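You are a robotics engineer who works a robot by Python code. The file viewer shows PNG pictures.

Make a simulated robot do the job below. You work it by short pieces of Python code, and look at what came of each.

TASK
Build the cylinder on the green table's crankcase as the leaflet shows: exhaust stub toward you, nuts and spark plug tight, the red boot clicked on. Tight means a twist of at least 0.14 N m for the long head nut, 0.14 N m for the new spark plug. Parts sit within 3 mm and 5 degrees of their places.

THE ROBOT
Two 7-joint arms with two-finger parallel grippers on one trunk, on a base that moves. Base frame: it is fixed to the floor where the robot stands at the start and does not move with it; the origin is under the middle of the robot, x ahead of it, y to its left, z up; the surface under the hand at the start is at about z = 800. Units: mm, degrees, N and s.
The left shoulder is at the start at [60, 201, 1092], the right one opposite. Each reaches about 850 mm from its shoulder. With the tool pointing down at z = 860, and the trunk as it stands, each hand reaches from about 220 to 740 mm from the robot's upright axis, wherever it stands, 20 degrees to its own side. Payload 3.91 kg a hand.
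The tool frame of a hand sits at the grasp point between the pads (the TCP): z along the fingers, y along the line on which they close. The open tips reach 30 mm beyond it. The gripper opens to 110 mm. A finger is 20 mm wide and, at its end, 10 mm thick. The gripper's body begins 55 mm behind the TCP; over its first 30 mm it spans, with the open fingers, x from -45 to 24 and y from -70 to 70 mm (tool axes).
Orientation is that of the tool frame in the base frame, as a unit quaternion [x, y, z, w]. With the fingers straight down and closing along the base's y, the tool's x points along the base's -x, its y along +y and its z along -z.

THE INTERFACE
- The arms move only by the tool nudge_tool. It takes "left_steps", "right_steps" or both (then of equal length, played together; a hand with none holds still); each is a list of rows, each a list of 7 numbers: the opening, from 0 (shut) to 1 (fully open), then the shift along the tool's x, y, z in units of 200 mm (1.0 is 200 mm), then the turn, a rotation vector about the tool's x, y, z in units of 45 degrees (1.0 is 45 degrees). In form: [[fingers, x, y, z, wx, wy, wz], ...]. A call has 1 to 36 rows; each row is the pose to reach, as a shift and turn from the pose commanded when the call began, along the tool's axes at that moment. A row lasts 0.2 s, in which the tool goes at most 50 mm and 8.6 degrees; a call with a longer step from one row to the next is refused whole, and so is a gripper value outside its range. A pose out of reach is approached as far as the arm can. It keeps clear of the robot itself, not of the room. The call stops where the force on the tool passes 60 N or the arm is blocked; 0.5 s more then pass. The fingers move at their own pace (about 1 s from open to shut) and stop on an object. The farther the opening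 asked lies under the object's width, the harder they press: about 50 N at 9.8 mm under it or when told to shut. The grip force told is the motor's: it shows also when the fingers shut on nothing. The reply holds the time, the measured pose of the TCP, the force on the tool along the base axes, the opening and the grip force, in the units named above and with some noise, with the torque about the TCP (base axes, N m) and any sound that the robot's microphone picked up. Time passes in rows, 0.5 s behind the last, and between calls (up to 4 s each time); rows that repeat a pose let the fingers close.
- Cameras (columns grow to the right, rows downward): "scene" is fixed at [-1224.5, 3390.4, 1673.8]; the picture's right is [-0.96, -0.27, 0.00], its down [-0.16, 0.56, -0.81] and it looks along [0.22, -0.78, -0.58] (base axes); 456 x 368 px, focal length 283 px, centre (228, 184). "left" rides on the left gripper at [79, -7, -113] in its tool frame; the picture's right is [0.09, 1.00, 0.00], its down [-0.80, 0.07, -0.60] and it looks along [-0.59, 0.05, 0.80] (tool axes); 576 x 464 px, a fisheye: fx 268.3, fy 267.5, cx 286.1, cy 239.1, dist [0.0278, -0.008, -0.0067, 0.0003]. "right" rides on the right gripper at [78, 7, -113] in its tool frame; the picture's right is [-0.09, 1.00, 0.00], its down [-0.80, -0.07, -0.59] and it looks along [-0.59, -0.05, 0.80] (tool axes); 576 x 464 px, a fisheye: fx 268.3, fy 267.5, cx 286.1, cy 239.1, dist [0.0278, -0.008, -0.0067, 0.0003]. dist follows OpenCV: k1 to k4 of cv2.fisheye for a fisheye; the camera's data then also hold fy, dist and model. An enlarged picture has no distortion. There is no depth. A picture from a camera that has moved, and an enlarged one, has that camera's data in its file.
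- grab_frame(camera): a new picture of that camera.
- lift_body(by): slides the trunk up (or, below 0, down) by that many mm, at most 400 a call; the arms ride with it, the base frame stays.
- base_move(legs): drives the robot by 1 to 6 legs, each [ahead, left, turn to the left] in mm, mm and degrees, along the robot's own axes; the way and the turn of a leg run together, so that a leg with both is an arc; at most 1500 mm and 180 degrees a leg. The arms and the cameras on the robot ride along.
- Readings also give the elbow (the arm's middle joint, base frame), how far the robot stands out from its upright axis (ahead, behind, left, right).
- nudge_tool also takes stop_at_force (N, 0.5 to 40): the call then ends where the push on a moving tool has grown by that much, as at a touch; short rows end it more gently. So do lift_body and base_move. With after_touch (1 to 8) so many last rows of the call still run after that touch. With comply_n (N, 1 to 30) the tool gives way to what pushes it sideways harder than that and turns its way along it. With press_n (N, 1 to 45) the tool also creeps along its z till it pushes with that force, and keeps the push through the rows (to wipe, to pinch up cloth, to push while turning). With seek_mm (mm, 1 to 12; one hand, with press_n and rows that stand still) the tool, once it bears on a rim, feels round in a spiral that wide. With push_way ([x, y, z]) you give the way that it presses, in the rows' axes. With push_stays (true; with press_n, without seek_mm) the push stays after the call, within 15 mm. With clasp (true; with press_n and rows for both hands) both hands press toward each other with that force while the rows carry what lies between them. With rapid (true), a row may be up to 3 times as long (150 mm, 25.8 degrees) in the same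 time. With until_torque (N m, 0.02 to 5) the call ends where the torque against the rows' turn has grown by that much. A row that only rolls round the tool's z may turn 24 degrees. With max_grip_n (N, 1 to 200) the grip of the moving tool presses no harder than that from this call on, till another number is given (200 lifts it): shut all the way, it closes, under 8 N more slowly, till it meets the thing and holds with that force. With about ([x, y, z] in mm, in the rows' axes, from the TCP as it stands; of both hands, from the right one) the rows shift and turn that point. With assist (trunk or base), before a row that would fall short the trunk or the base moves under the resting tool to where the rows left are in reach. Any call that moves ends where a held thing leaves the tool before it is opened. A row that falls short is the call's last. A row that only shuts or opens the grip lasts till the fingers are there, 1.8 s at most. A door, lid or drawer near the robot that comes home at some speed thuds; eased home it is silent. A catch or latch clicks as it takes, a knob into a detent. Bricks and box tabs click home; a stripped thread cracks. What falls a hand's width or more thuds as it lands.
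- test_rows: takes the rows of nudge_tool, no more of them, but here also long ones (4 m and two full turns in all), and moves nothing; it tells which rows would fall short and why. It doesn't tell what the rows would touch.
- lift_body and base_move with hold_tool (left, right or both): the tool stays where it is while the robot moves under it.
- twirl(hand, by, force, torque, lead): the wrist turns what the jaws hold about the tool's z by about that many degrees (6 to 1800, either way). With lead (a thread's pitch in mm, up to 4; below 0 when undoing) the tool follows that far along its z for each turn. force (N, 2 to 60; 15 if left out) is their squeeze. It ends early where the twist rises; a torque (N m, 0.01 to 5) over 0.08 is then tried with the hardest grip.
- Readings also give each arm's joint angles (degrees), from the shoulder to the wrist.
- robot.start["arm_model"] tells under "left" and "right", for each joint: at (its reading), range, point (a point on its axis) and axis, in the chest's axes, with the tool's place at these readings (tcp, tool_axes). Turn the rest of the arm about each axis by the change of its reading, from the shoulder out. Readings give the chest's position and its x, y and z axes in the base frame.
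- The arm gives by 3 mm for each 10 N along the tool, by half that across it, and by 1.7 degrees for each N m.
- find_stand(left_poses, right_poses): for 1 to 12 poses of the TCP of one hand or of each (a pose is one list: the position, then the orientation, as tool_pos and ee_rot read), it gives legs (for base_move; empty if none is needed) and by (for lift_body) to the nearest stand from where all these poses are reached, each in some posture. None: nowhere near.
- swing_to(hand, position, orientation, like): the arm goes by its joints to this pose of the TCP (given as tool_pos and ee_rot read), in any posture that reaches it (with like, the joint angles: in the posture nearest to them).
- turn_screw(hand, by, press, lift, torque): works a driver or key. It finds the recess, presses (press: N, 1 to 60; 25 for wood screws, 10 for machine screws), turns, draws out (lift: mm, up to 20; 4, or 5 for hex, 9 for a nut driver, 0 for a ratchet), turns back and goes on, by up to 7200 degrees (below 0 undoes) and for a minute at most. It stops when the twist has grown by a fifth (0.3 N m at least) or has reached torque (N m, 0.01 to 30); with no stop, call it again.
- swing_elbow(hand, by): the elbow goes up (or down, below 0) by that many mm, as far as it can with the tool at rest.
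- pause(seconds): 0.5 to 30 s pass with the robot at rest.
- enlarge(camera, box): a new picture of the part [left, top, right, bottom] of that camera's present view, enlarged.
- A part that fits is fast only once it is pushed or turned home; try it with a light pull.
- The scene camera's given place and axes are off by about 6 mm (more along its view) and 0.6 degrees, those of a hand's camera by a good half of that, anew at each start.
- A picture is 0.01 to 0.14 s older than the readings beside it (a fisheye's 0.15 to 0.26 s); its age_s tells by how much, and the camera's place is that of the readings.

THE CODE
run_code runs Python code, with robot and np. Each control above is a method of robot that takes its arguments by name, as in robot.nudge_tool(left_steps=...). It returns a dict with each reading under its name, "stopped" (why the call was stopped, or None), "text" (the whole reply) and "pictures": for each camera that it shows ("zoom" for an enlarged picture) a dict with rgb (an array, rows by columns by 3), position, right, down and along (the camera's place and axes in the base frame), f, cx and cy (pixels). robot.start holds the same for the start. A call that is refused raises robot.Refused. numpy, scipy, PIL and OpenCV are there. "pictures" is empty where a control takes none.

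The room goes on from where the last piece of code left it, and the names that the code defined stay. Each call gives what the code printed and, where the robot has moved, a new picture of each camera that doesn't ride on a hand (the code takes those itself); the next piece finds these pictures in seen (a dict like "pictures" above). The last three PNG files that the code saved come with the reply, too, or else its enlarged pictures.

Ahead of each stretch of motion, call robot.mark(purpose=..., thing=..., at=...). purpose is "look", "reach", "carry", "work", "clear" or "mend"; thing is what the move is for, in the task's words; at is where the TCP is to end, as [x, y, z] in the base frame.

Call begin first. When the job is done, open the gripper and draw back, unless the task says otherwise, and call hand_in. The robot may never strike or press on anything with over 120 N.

Request:
begin()

```text
The code runs in /workdir/runs/start0.
time_s: 0.0
left_tool_pos: [373.5, 53.3, 1134.2]
left_ee_rot: [-0.001, 1.0, 0.0, -0.001]
left_force: [-0.2, 0.4, 0.2]
left_moment: [0.01, 0.01, -0.02]
left_grip_width: 110.0
left_finger_force: 0.0
left_joint angles: [-34.0, 18.0, 1.9, 98.4, -17.2, 76.3, 41.9]
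left_elbow: [146.6, 254.9, 1415.6]
right_tool_pos: [359.8, -262.7, 1205.8]
right_ee_rot: [0.001, 1.0, 0.0, 0.0]
right_force: [0.7, -0.5, 0.0]
right_moment: [-0.02, 0.03, 0.0]
right_grip_width: 109.8
right_finger_force: 0.0
right_joint angles: [8.7, -1.6, 18.1, 94.5, -19.3, 90.3, 9.9]
right_elbow: [51.4, -314.9, 1409.6]
trunk travel left (down, up): [-536.0, 54.0]
robot x, y, heading: [2.6, 1.2, -0.2]
stands out: [426.0, 287.0, 326.0, 383.0]
chest position: [0.7, -0.4, 1091.2]
chest axes: [[1.0, 0.0, -0.0012], [0.0, 1.0, 0.0005], [0.0012, -0.0005, 1.0]]
at 0 s; pictures: scene
```

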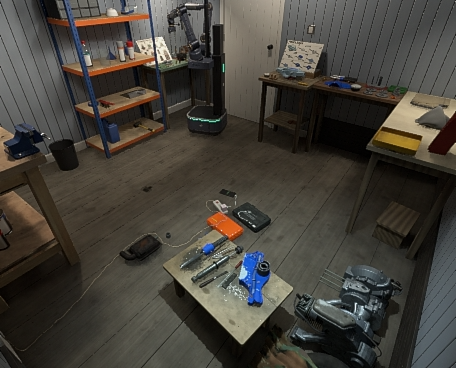

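```python
from PIL import Image
import numpy as np, cv2
def save(p, name, scale=1):
    im=Image.fromarray(p['rgb'])
    if scale!=1: im=im.resize((int(im.width*scale),int(im.height*scale)),Image.LANCZOS)
    im.save(name)
print(robot.start.keys())
print(robot.start['arm_model'])
L=robot.grab_frame(camera='left'); R=robot.grab_frame(camera='right')
print(L['text'])
pl=L['pictures']['left']; pr=R['pictures']['right']
print({k:v for k,v in pl.items() if k!='rgb'})
print({k:v for k,v in pr.items() if k!='rgb'})
save(pl,'l.png',2); save(pr,'r.png',2)
z=robot.enlarge(camera='scene',box=[120,0,240,100])
save(z['pictures']['zoom'],'z.png')
```

```text
dict_keys(['stopped', 'text', 'time_s', 'left_tool_pos', 'left_ee_rot', 'left_force', 'left_moment', 'left_grip_width', 'left_finger_force', 'left_joint angles', 'left_elbow', 'right_tool_pos', 'right_ee_rot', 'right_force', 'right_moment', 'right_grip_width', 'right_finger_force', 'right_joint angles', 'right_elbow', 'trunk travel left (down, up)', 'robot x, y, heading', 'stands out', 'chest position', 'chest axes', 'pictures', 'arm_model'])
{'left': {'at': [-34.05, 17.98, 1.95, 98.43, -17.23, 76.31, 41.94], 'range': [[-129.0, 129.0], [-84.0, 118.0], [-147.0, 147.0], [2.0, 152.0], [-164.0, 164.0], [-115.0, 115.0], [-172.0, 172.0]], 'point': [[58.9, 146.6, -151.0], [58.7, 201.9, 0.2], [84.5, 218.6, 96.8], [144.8, 257.4, 322.3], [216.9, 192.6, 298.8], [370.4, 54.8, 248.9], [370.5, 54.7, 178.9]], 'axis': [[-0.0011, 0.3433, 0.9392], [0.5602, 0.7782, -0.2838], [-0.2547, -0.1642, -0.953], [0.5867, 0.7572, -0.2872], [-0.7231, 0.6495, 0.2352], [0.6684, 0.7438, 0.0006], [-0.0015, 0.0005, 1.0]], 'slides': [False, False, False, False, False, False, False], 'tcp': [370.7, 54.6, 43.9], 'tool_axes': [[-1.0, -0.0001, -0.0015], [-0.0001, 1.0, -0.0005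], [0.0015, -0.0005, -1.0]]}, 'right': {'at': [8.71, -1.62, 18.12, 94.46, -19.32, 90.34, 9.92], 'range': [[-129.0, 129.0], [-84.0, 118.0], [-147.0, 147.0], [2.0, 152.0], [-164.0, 164.0], [-115.0, 115.0], [-172.0, 172.0]], 'point': [[58.9, -145.8, -150.8], [58.7, -200.9, 0.4], [55.7, -235.2, 95.8], [48.8, -315.3, 318.3], [147.2, -298.3, 319.2], [356.3, -262.2, 321.1], [356.5, -262.2, 251.1]], 'axis': [[0.0011, 0.3425, -0.9395], [0.1511, 0.9287, 0.3387], [-0.0292, -0.3383, 0.9406], [-0.1637, 0.9299, 0.3294], [0.9854, 0.1702, 0.0091], [-0.1702, 0.9854, -0.0015], [0.0033, -0.0009, -1.0]], 'slides': [False, False, False, False, False, False, False], 'tcp': [356.9, -262.3, 116.1], 'tool_axes': [[-1.0, 0.0021, -0.0033], [0.0021, 1.0, -0.0009], [0.0033, -0.0009, -1.0]]}}
taken
{'position': array([ 294.3,   46.1, 1248. ]), 'right': array([-8.790e-02,  9.961e-01,  8.000e-04]), 'down': array([0.801 , 0.0702, 0.5945]), 'along': array([ 0.5921,  0.0529, -0.804 ]), 'f': 268.3, 'cx': 286.1, 'cy': 239.1, 'fy': 267.5, 'dist': array([ 0.0278, -0.008 , -0.0067,  0.0003]), 'model': 'fisheye', 'age_s': 0.212}
{'position': array([ 280.8, -256.6, 1319.4]), 'right': array([9.120e-02, 9.958e-01, 3.000e-04]), 'down': array([ 0.8003, -0.0734,  0.5951]), 'along': array([ 0.5926, -0.0541, -0.8037]), 'f': 268.3, 'cx': 286.1, 'cy': 239.1, 'fy': 267.5, 'dist': array([ 0.0278, -0.008 , -0.0067,  0.0003]), 'model': 'fisheye', 'age_s': 0.191}
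at 0 s; pictures: l.png, r.png, z.png
```

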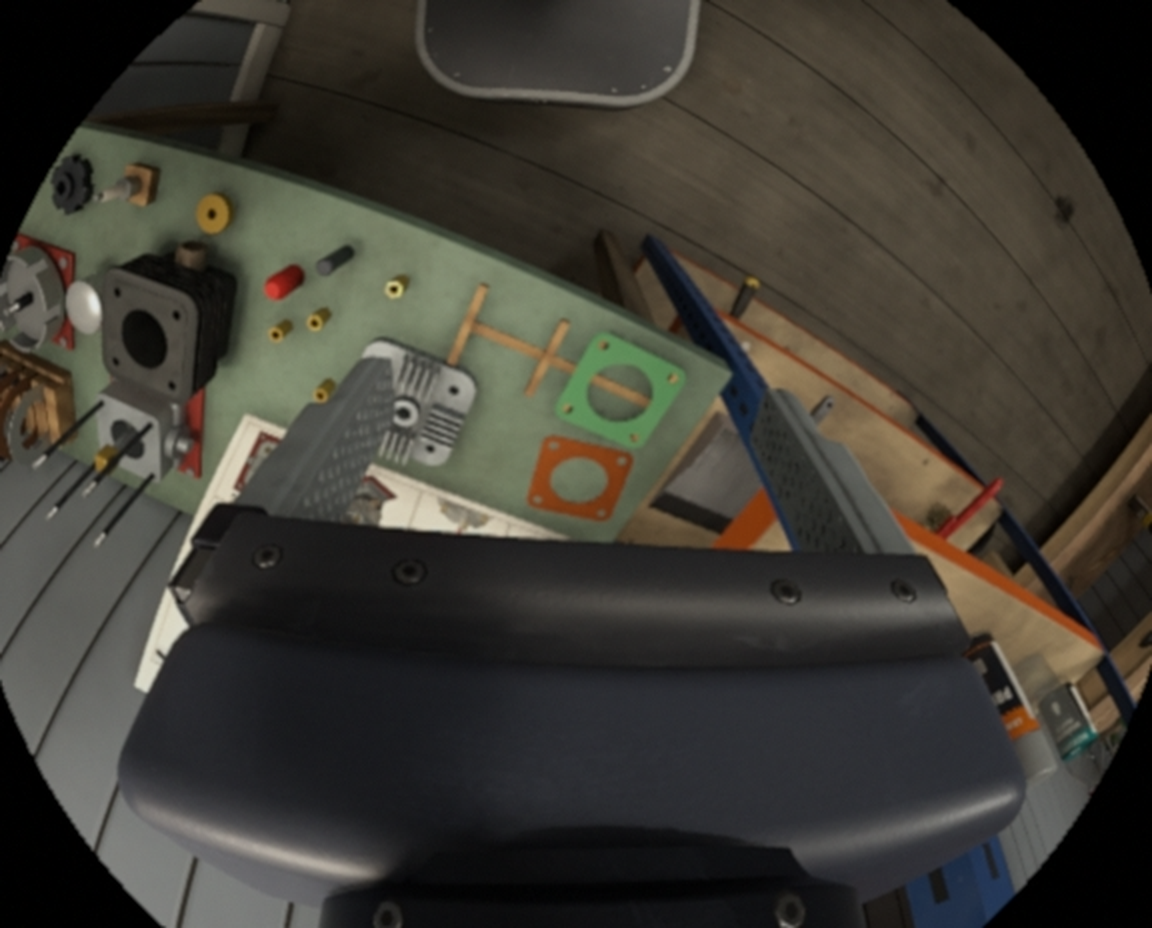

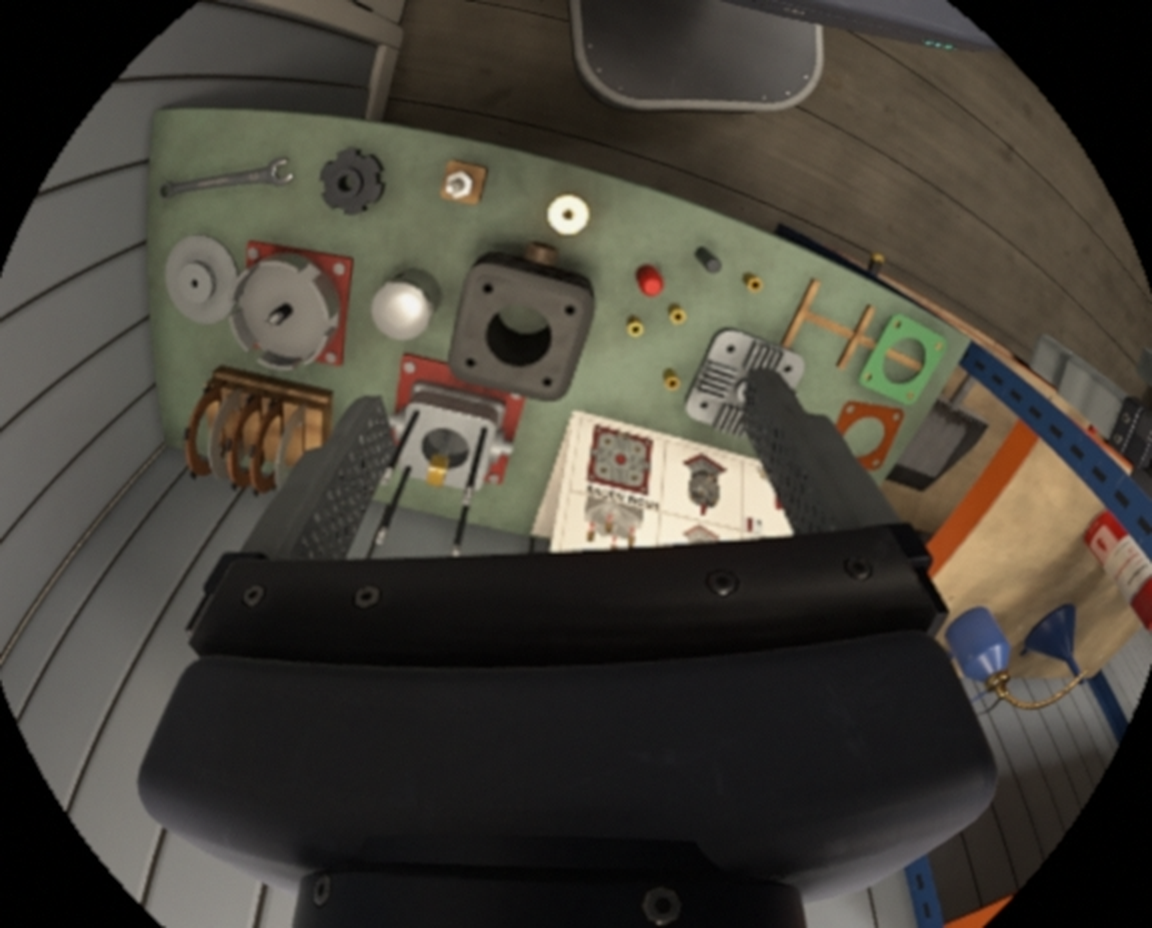

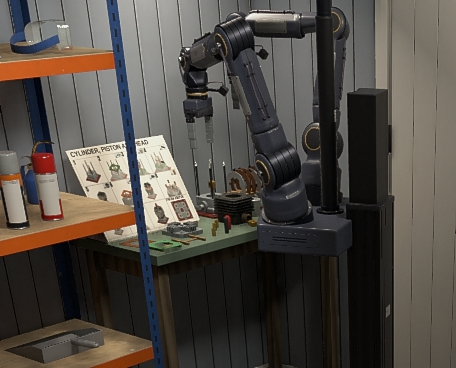

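```python
def zoom(cam, box, name, scale=2, rot=False):
    z=robot.enlarge(camera=cam,box=box)
    p=z['pictures']['zoom']
    im=Image.fromarray(p['rgb'])
    if scale!=1: im=im.resize((int(im.width*scale),int(im.height*scale)),Image.LANCZOS)
    if rot: im=im.rotate(180)
    im.save(name)
    return p
p=zoom('scene',[132,32,182,72],'z1.png',2)
print({k:v for k,v in p.items() if k!='rgb'}, p['rgb'].shape)
p=zoom('right',[260,190,410,290],'z2.png',2,True)
print({k:v for k,v in p.items() if k!='rgb'}, p['rgb'].shape)
p=zoom('scene',[160,35,210,75],'z3.png',2)
```

```text
{'position': array([-1224.5,  3390.4,  1673.8]), 'right': array([-0.9623, -0.272 ,  0.    ]), 'down': array([-0.1584,  0.5603, -0.813 ]), 'along': array([ 0.2211, -0.7824, -0.5822]), 'f': 2580.8, 'cx': 875.5, 'cy': 1387.8, 'age_s': 0.017} (368, 456, 3)
{'position': array([ 280.8, -256.6, 1319.4]), 'right': array([9.120e-02, 9.958e-01, 3.000e-04]), 'down': array([ 0.8003, -0.0734,  0.5951]), 'along': array([ 0.5926, -0.0541, -0.8037]), 'f': 961.1, 'cx': 94.6, 'cy': 284.2, 'age_s': 0.191} (576, 576, 3)
at 0 s; pictures: z1.png, z2.png, z3.png
```

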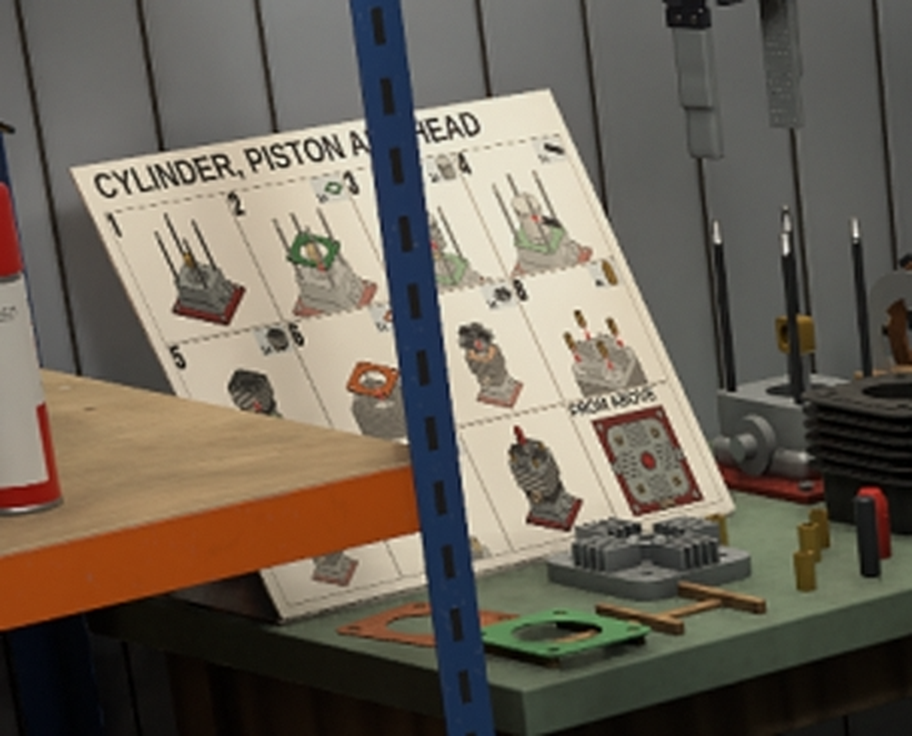

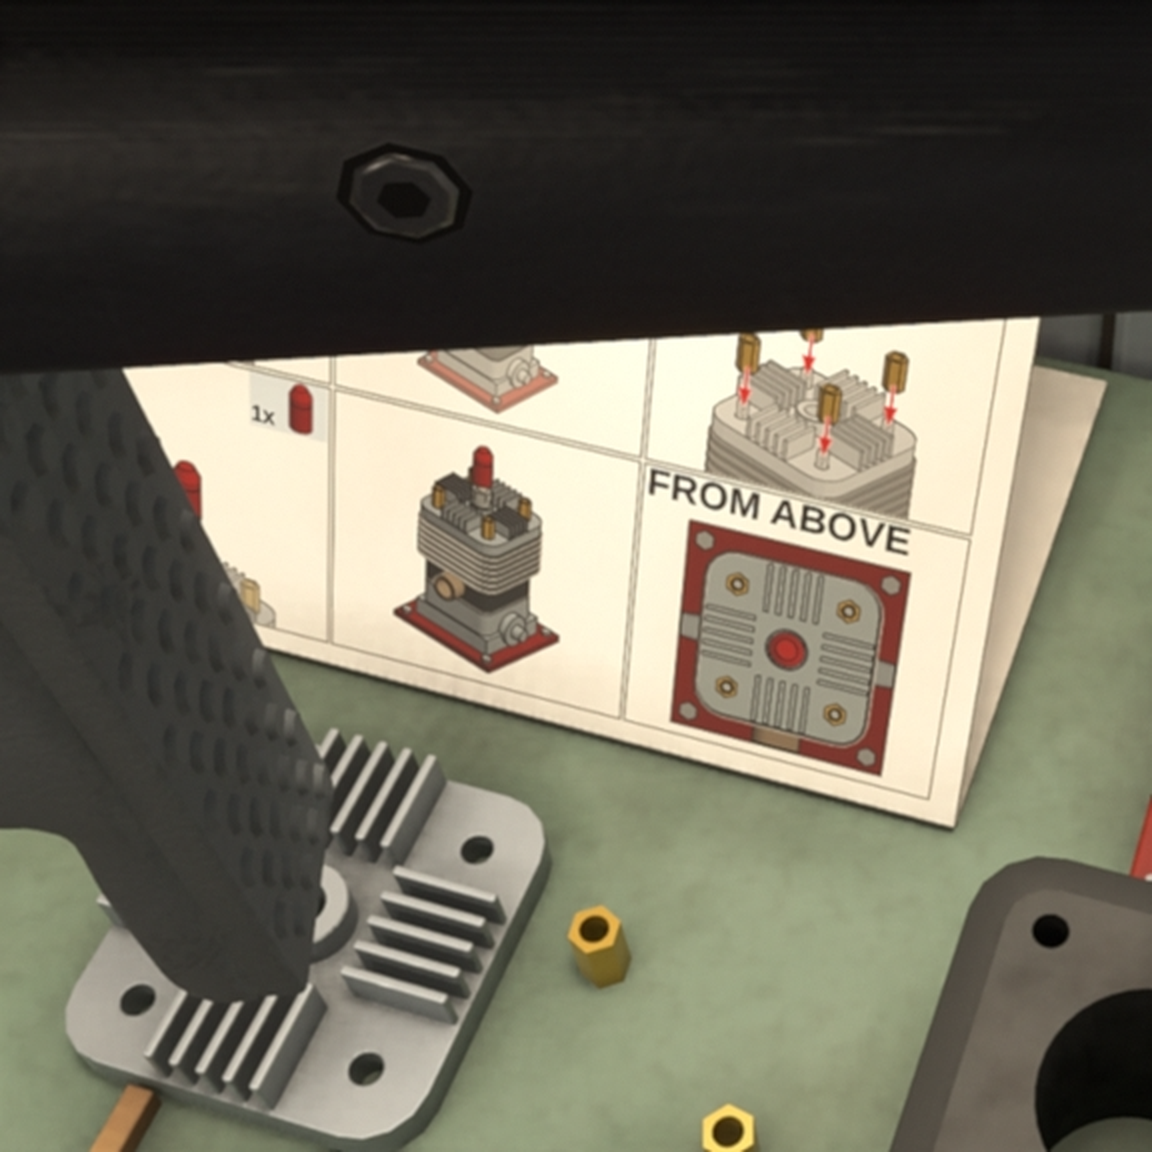

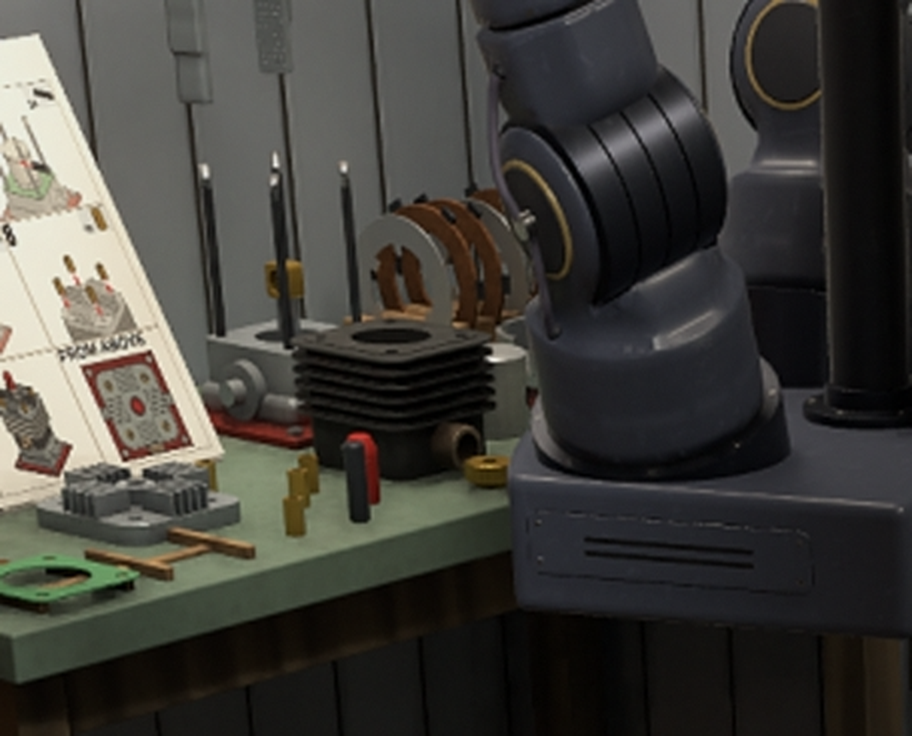

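```python
p=zoom('right',[170,170,280,280],'z1.png',2,True)
p=zoom('right',[170,70,310,200],'z2.png',2,True)
p=zoom('right',[300,110,410,220],'z3.png',2,True)
```

```text
at 0 s; pictures: z1.png, z2.png, z3.png
```

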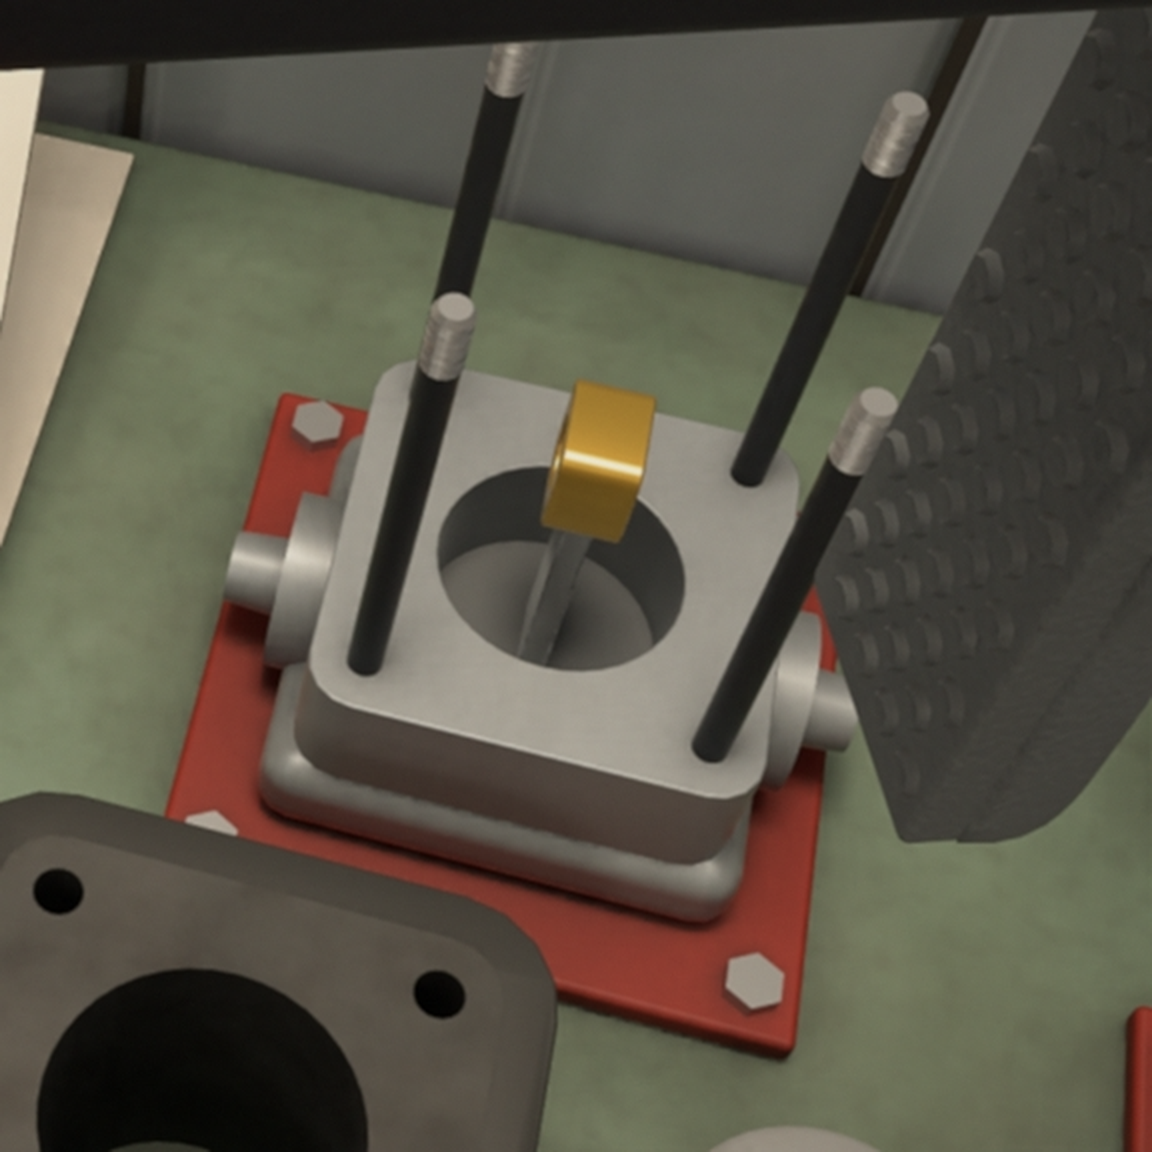

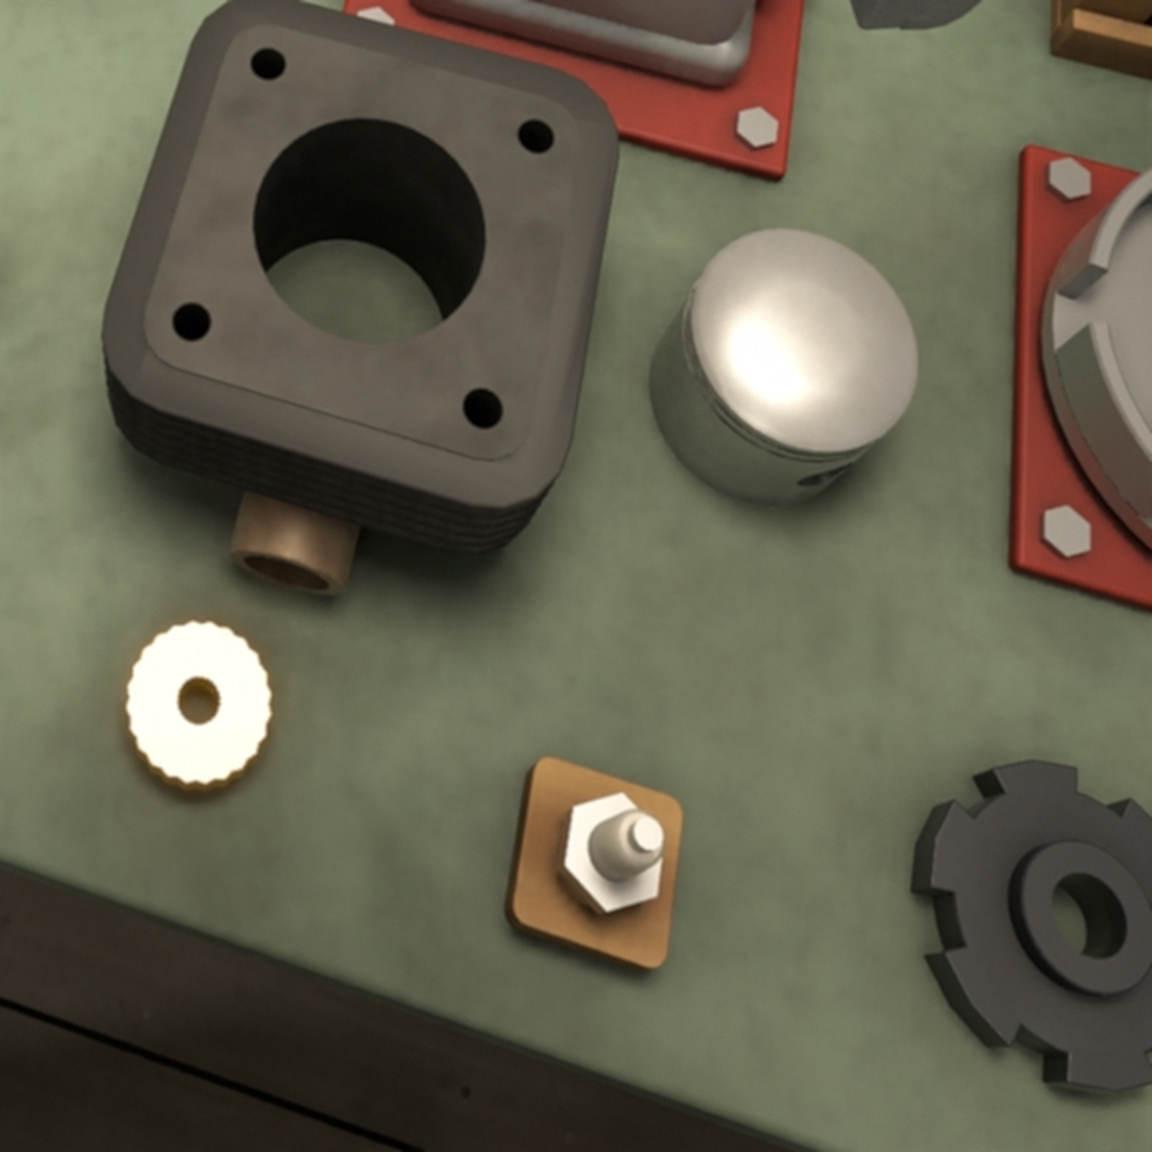

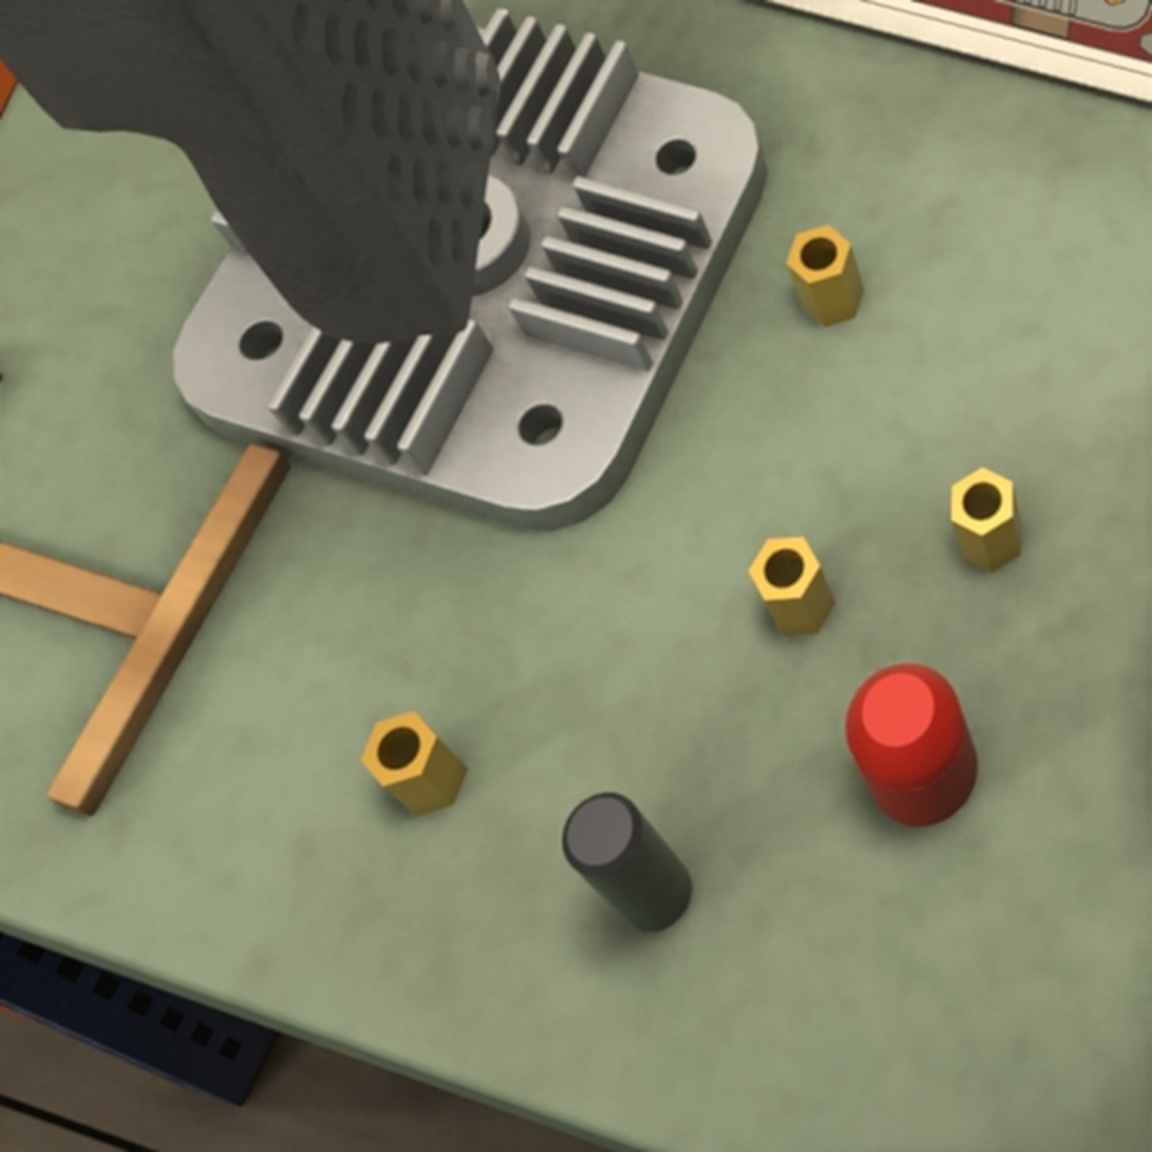

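```python
p=zoom('left',[0,170,110,280],'z1.png',2,True)
p=zoom('left',[210,130,360,280],'z2.png',2,True)
p=zoom('left',[10,70,130,190],'z3.png',2,True)
```

```text
at 0 s; pictures: z1.png, z2.png, z3.png
```

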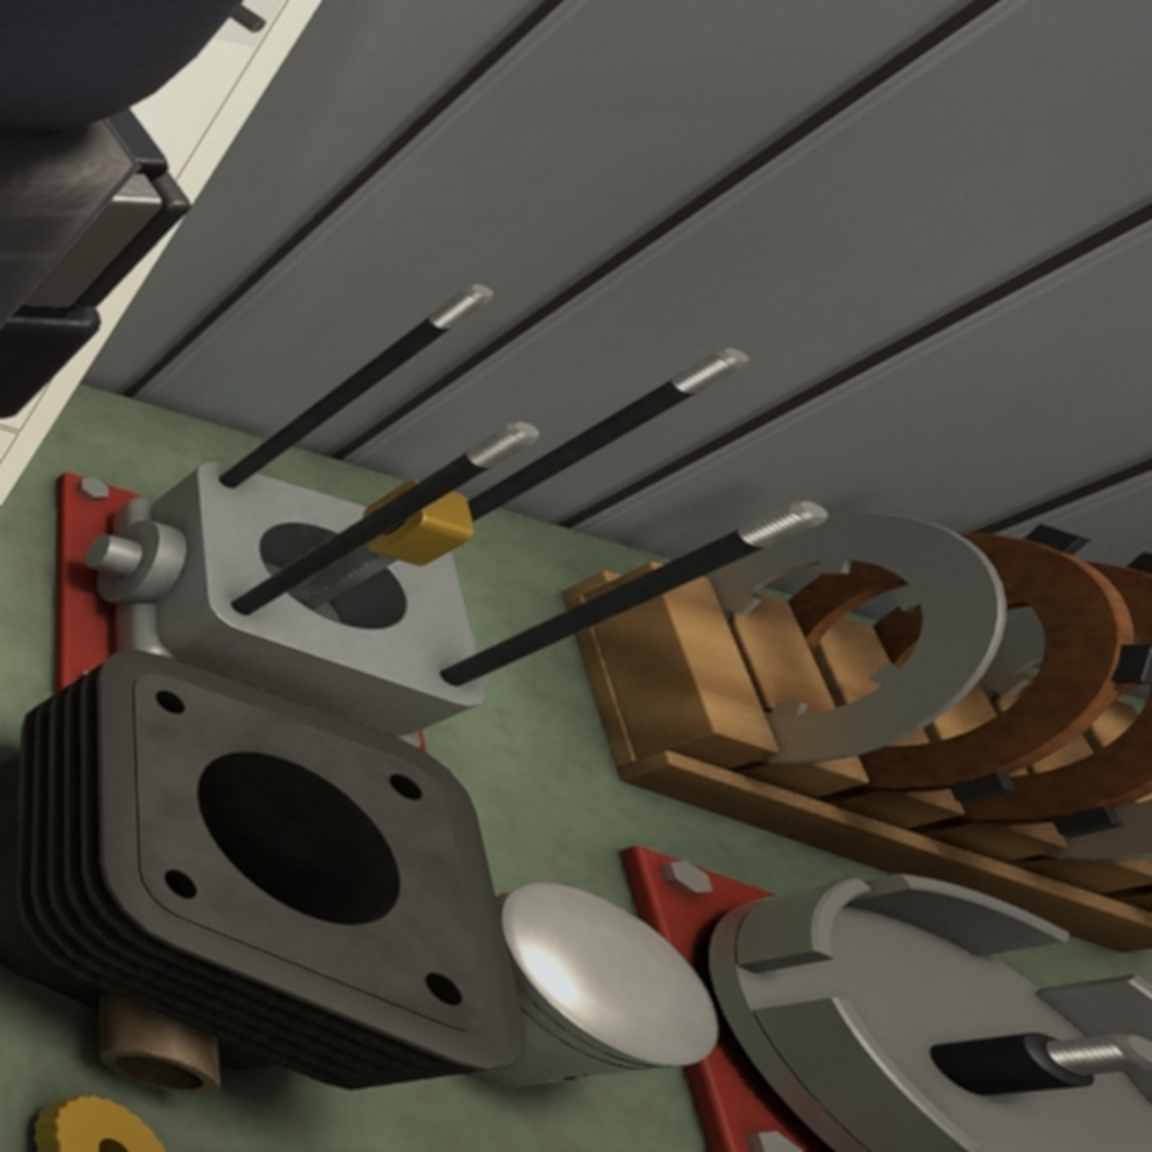

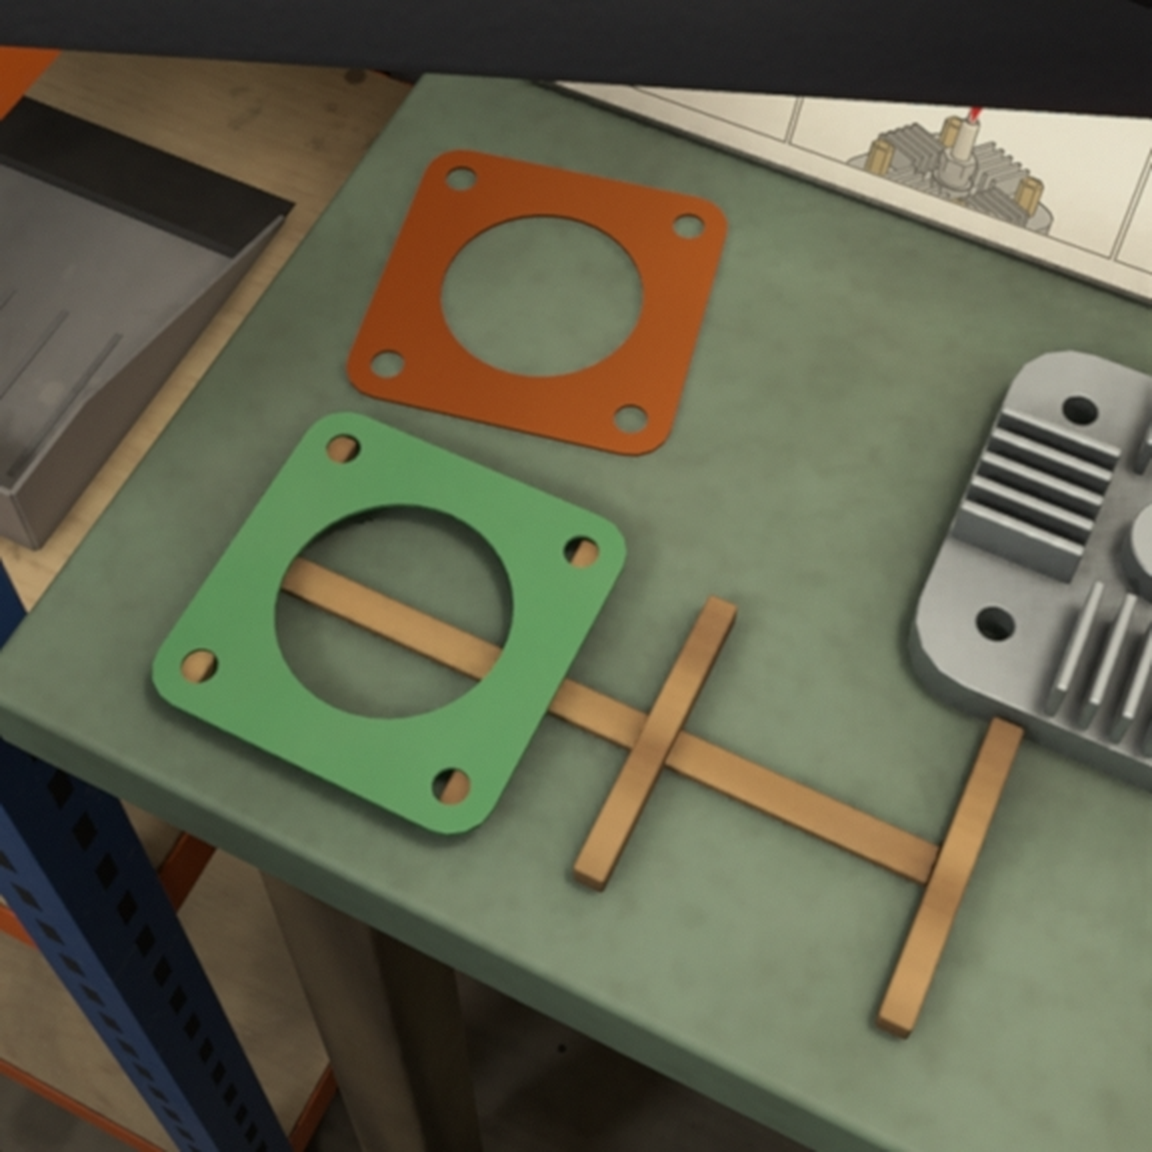

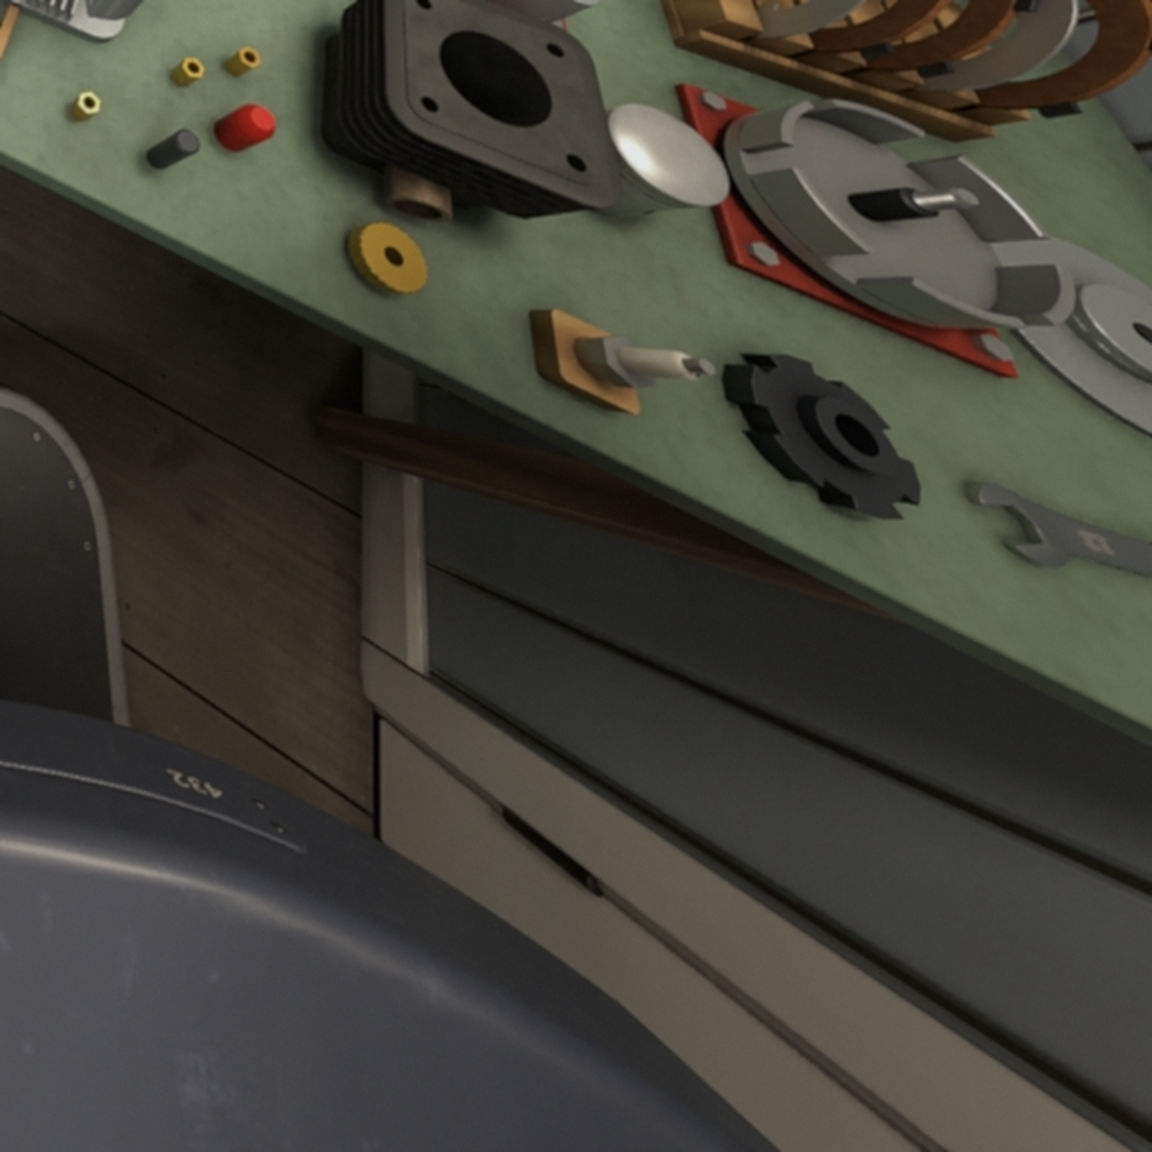

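```python
from scipy.spatial.transform import Rotation as Rot, Slerp
from scipy.optimize import least_squares
np.set_printoptions(precision=2,suppress=True,linewidth=160)
PICS={}
def zoom(cam, box, name, scale=2, rot=True, show=True):
    z=robot.enlarge(camera=cam,box=[float(b) for b in box])
    p=dict(z['pictures']['zoom']); p['cam']=cam; p['s']=scale; p['rot']=rot
    if cam!='scene' and cam+'_tool_pos' in z:
        p['tp']=np.array(z[cam+'_tool_pos']); p['tq']=np.array(z[cam+'_ee_rot'])
    PICS[name]=p
    if show:
        im=Image.fromarray(p['rgb'])
        if scale!=1: im=im.resize((int(im.width*scale),int(im.height*scale)),Image.LANCZOS)
        if rot: im=im.rotate(180)
        im.save(name+'.png')
    return p
def d2p(p,u,v):
    H,W=p['rgb'].shape[:2]; u=u/p['s']; v=v/p['s']
    return (W-u,H-v) if p['rot'] else (u,v)
def rayp(p,u,v):
    d=p['along']+p['right']*(u-p['cx'])/p['f']+p['down']*(v-p['cy'])/p['f']
    return p['position'],d/np.linalg.norm(d)
def ray(n,u,v):
    p=PICS[n]; return rayp(p,*d2p(p,u,v))
def onz(n,u,v,z):
    o,d=ray(n,u,v); return o+d*(z-o[2])/d[2]
def tri(*obs):
    A=np.zeros((3,3));b=np.zeros(3);rs=[ray(*o) for o in obs]
    for o,d in rs:
        M=np.eye(3)-np.outer(d,d);A+=M;b+=M@o
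    x=np.linalg.solve(A,b)
    return x,np.array([np.linalg.norm(np.cross(x-o,d)) for o,d in rs])
z=robot.enlarge(camera='right',box=[170,170,280,280]); print(z.keys(), z['text'])
zoom('right',[170,170,280,280],'r_case',show=False)
zoom('right',[170,70,310,200],'r_cyl',show=False)
zoom('right',[300,110,410,220],'r_nuts',show=False)
zoom('left',[0,170,110,280],'l_case',show=False)
zoom('left',[210,130,360,280],'l_gask',show=False)
zoom('left',[10,70,130,190],'l_plug',show=False)
for nm,a,b in [('stud NL top',(453,308),(527,432)),('stud NR top',(877,403),(815,512)),('stud FR top',(907,105),(738,356)),('NL base',(365,665),(241,606)),('NR base',(709,752),(452,676))]:
    print(nm,*tri(('r_case',*a),('l_case',*b)))
for nm,a,b in [('cyl FL',(268,63),(170,702)),('cyl FR',(535,136),(405,787)),('cyl NL',(191,321),(180,883)),('cyl NR',(482,408),(443,988))]:
    print(nm,*tri(('r_cyl',*a),('l_case',*b)))
print('plug top',*tri(('r_cyl',645,833),('l_plug',708,367)))
zoom('left',[120,110,240,240],'l_nuts')
zoom('right',[380,130,490,250],'r_gask')
```

```text
dict_keys(['stopped', 'text', '4.80 times; it has an f, cx and cy of its own', 'pictures']) 4.80 times; it has an f, cx and cy of its own
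stud NL top [ 550.22 -369.28  976.52] [0.35 0.35]
stud NR top [ 523.22 -434.83  977.57] [0.12 0.12]
stud FR top [ 590.19 -461.46  977.16] [0.54 0.54]
NL base [ 551.18 -369.77  858.93] [0.45 0.45]
NR base [ 523.68 -434.76  861.03] [0.75 0.75]
cyl FL [ 492.08 -297.78  883.99] [1.08 1.08]
cyl FR [ 465.14 -363.38  885.15] [0.82 0.82]
cyl NL [ 425.31 -271.16  884.59] [1.42 1.42]
cyl NR [ 398.66 -336.92  885.76] [1.16 1.16]
plug top [ 311.71 -356.68  874.78] [1.62 1.62]
at 0 s; pictures: l_nuts.png, r_gask.png
```

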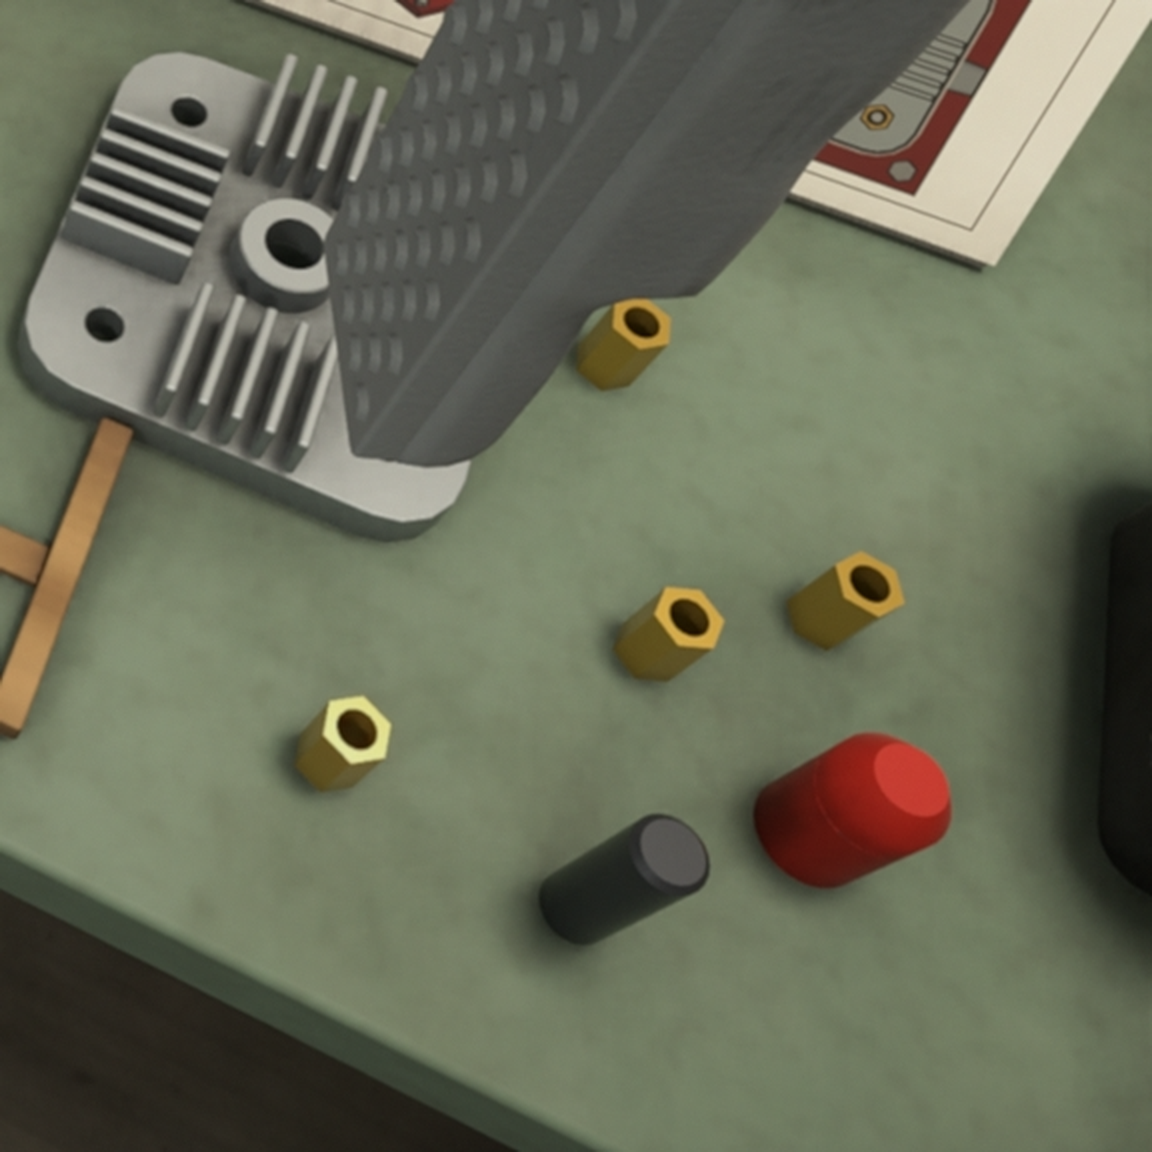

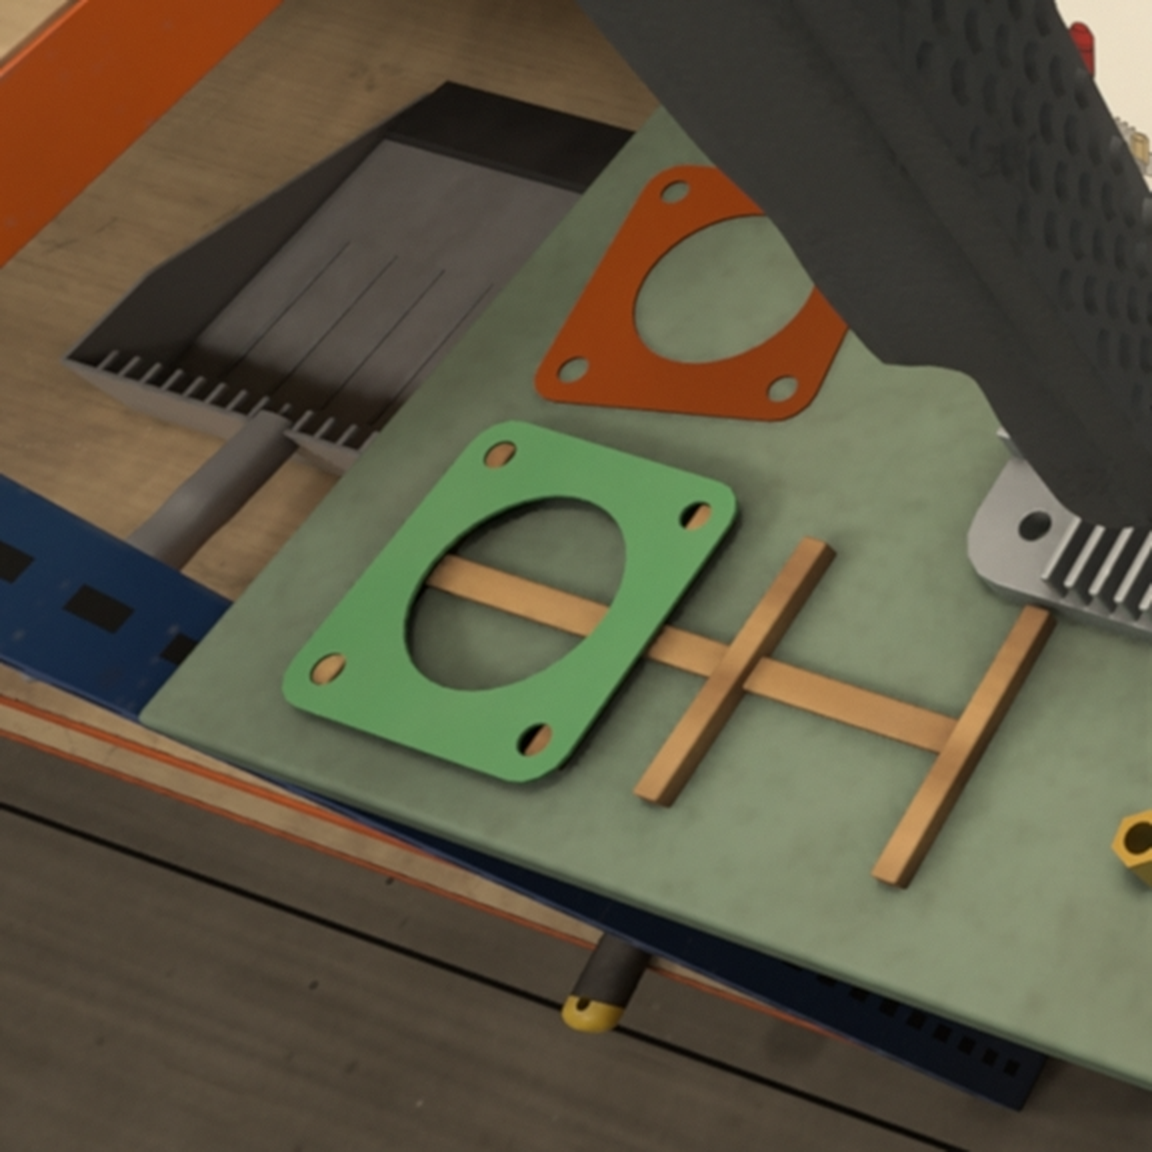

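```python
P={}
for nm,a,b in [('nut1',(818,253),(641,322)),('nut2',(982,500),(870,583)),('nut3',(784,568),(689,617)),('nut4',(399,747),(357,729)),('pin top',(601,830),(672,854)),('boot top',(897,709),(910,782)),('head NL',(260,340),(104,324))]:
    P[nm],e=tri(('r_nuts',*a),('l_nuts',*b)); print(nm,P[nm],e)
for nm,a,b in [('gFL',(499,454),(343,448)),('gFR',(695,516),(581,552)),('gNL',(327,668),(199,665)),('gNR',(534,739),(451,786)),('oFL',(675,191),(461,178)),('oNL',(572,369),(388,364)),('oNR',(783,388),(631,418)),('table corner',(142,717),(-5,658))]:
    P[nm],e=tri(('r_gask',*a),('l_gask',*b)); print(nm,P[nm],e)
print('oFR',onz('l_gask',689,226,P['oNR'][2]))
zh=P['head NL'][2]
print('head',onz('r_nuts',540,424,zh),onz('r_nuts',676,156,zh),onz('l_nuts',189,111,zh))
print('piston top',*tri(('r_cyl',803,340),('l_case',610,974)))
zoom('right',[260,190,410,290],'r_leaf',show=False)
zoom('scene',[132,32,182,72],'s_leaf',rot=False,show=False)
print('leaf BR',*tri(('r_leaf',955,826),('l_nuts',990,266),('s_leaf',733,510)))
print('leaf BL',onz('s_leaf',282,620,800))
print('table back edge',onz('r_case',500,217,800),onz('r_case',940,316,800))
print('table front edge',onz('r_cyl',0,862,800),onz('r_cyl',790,1150,800))
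print(ray('s_leaf',550,90),ray('s_leaf',72,168))
zoom('right',[185,130,225,175],'r_pist')
zoom('left',[60,280,130,360],'l_leaf')
zoom('scene',[167,42,192,64],'s_case',rot=False)
```

```text
nut1 [ 535.22 -174.31  819.62] [1.51 1.51]
nut2 [ 471.43 -211.45  821.39] [1.68 1.68]
nut3 [ 460.31 -168.87  820.72] [1.9 1.9]
nut4 [429.7  -91.26 820.  ] [2.61 2.61]
pin top [ 402.   -140.82  848.82] [2.65 2.65]
boot top [ 421.87 -195.7   841.65] [2.26 2.26]
head NL [530.32 -43.03 807.08] [2.19 2.19]
gFL [574.45 134.06 798.27] [2.89 2.89]
gFR [545.99  64.92 800.38] [2.69 2.69]
gNL [506.01 160.47 799.06] [3.5 3.5]
gNR [477.97  91.23 801.69] [3.35 3.35]
oFL [683.68 114.79 787.24] [2.13 2.13]
oNL [610.02 127.29 789.  ] [2.78 2.78]
oNR [595.96  54.7  790.32] [2.32 2.32]
table corner [502.16 215.01 793.11] [0.05 0.05]
oFR [665.22  41.48 790.32]
head [ 505.9  -109.66  807.08] [ 572.94 -136.61  807.08] [595.86 -69.38 807.08]
piston top [ 416.36 -427.18  856.13] [0.85 0.85]
leaf BR [ 567.82 -273.43  819.  ] [ 8.84  9.12 15.  ]
leaf BL [795.96   9.38 800.  ]
table back edge [ 719.24 -446.35  800.  ] [ 675.42 -552.34  800.  ]
table front edge [ 327.21 -215.14  800.  ] [ 255.31 -391.39  800.  ]
(array([-1224.5,  3390.4,  1673.8]), array([ 0.46, -0.88, -0.14])) (array([-1224.5,  3390.4,  1673.8]), array([ 0.53, -0.84, -0.15]))
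at 0 s; pictures: r_pist.png, l_leaf.png, s_case.png
```

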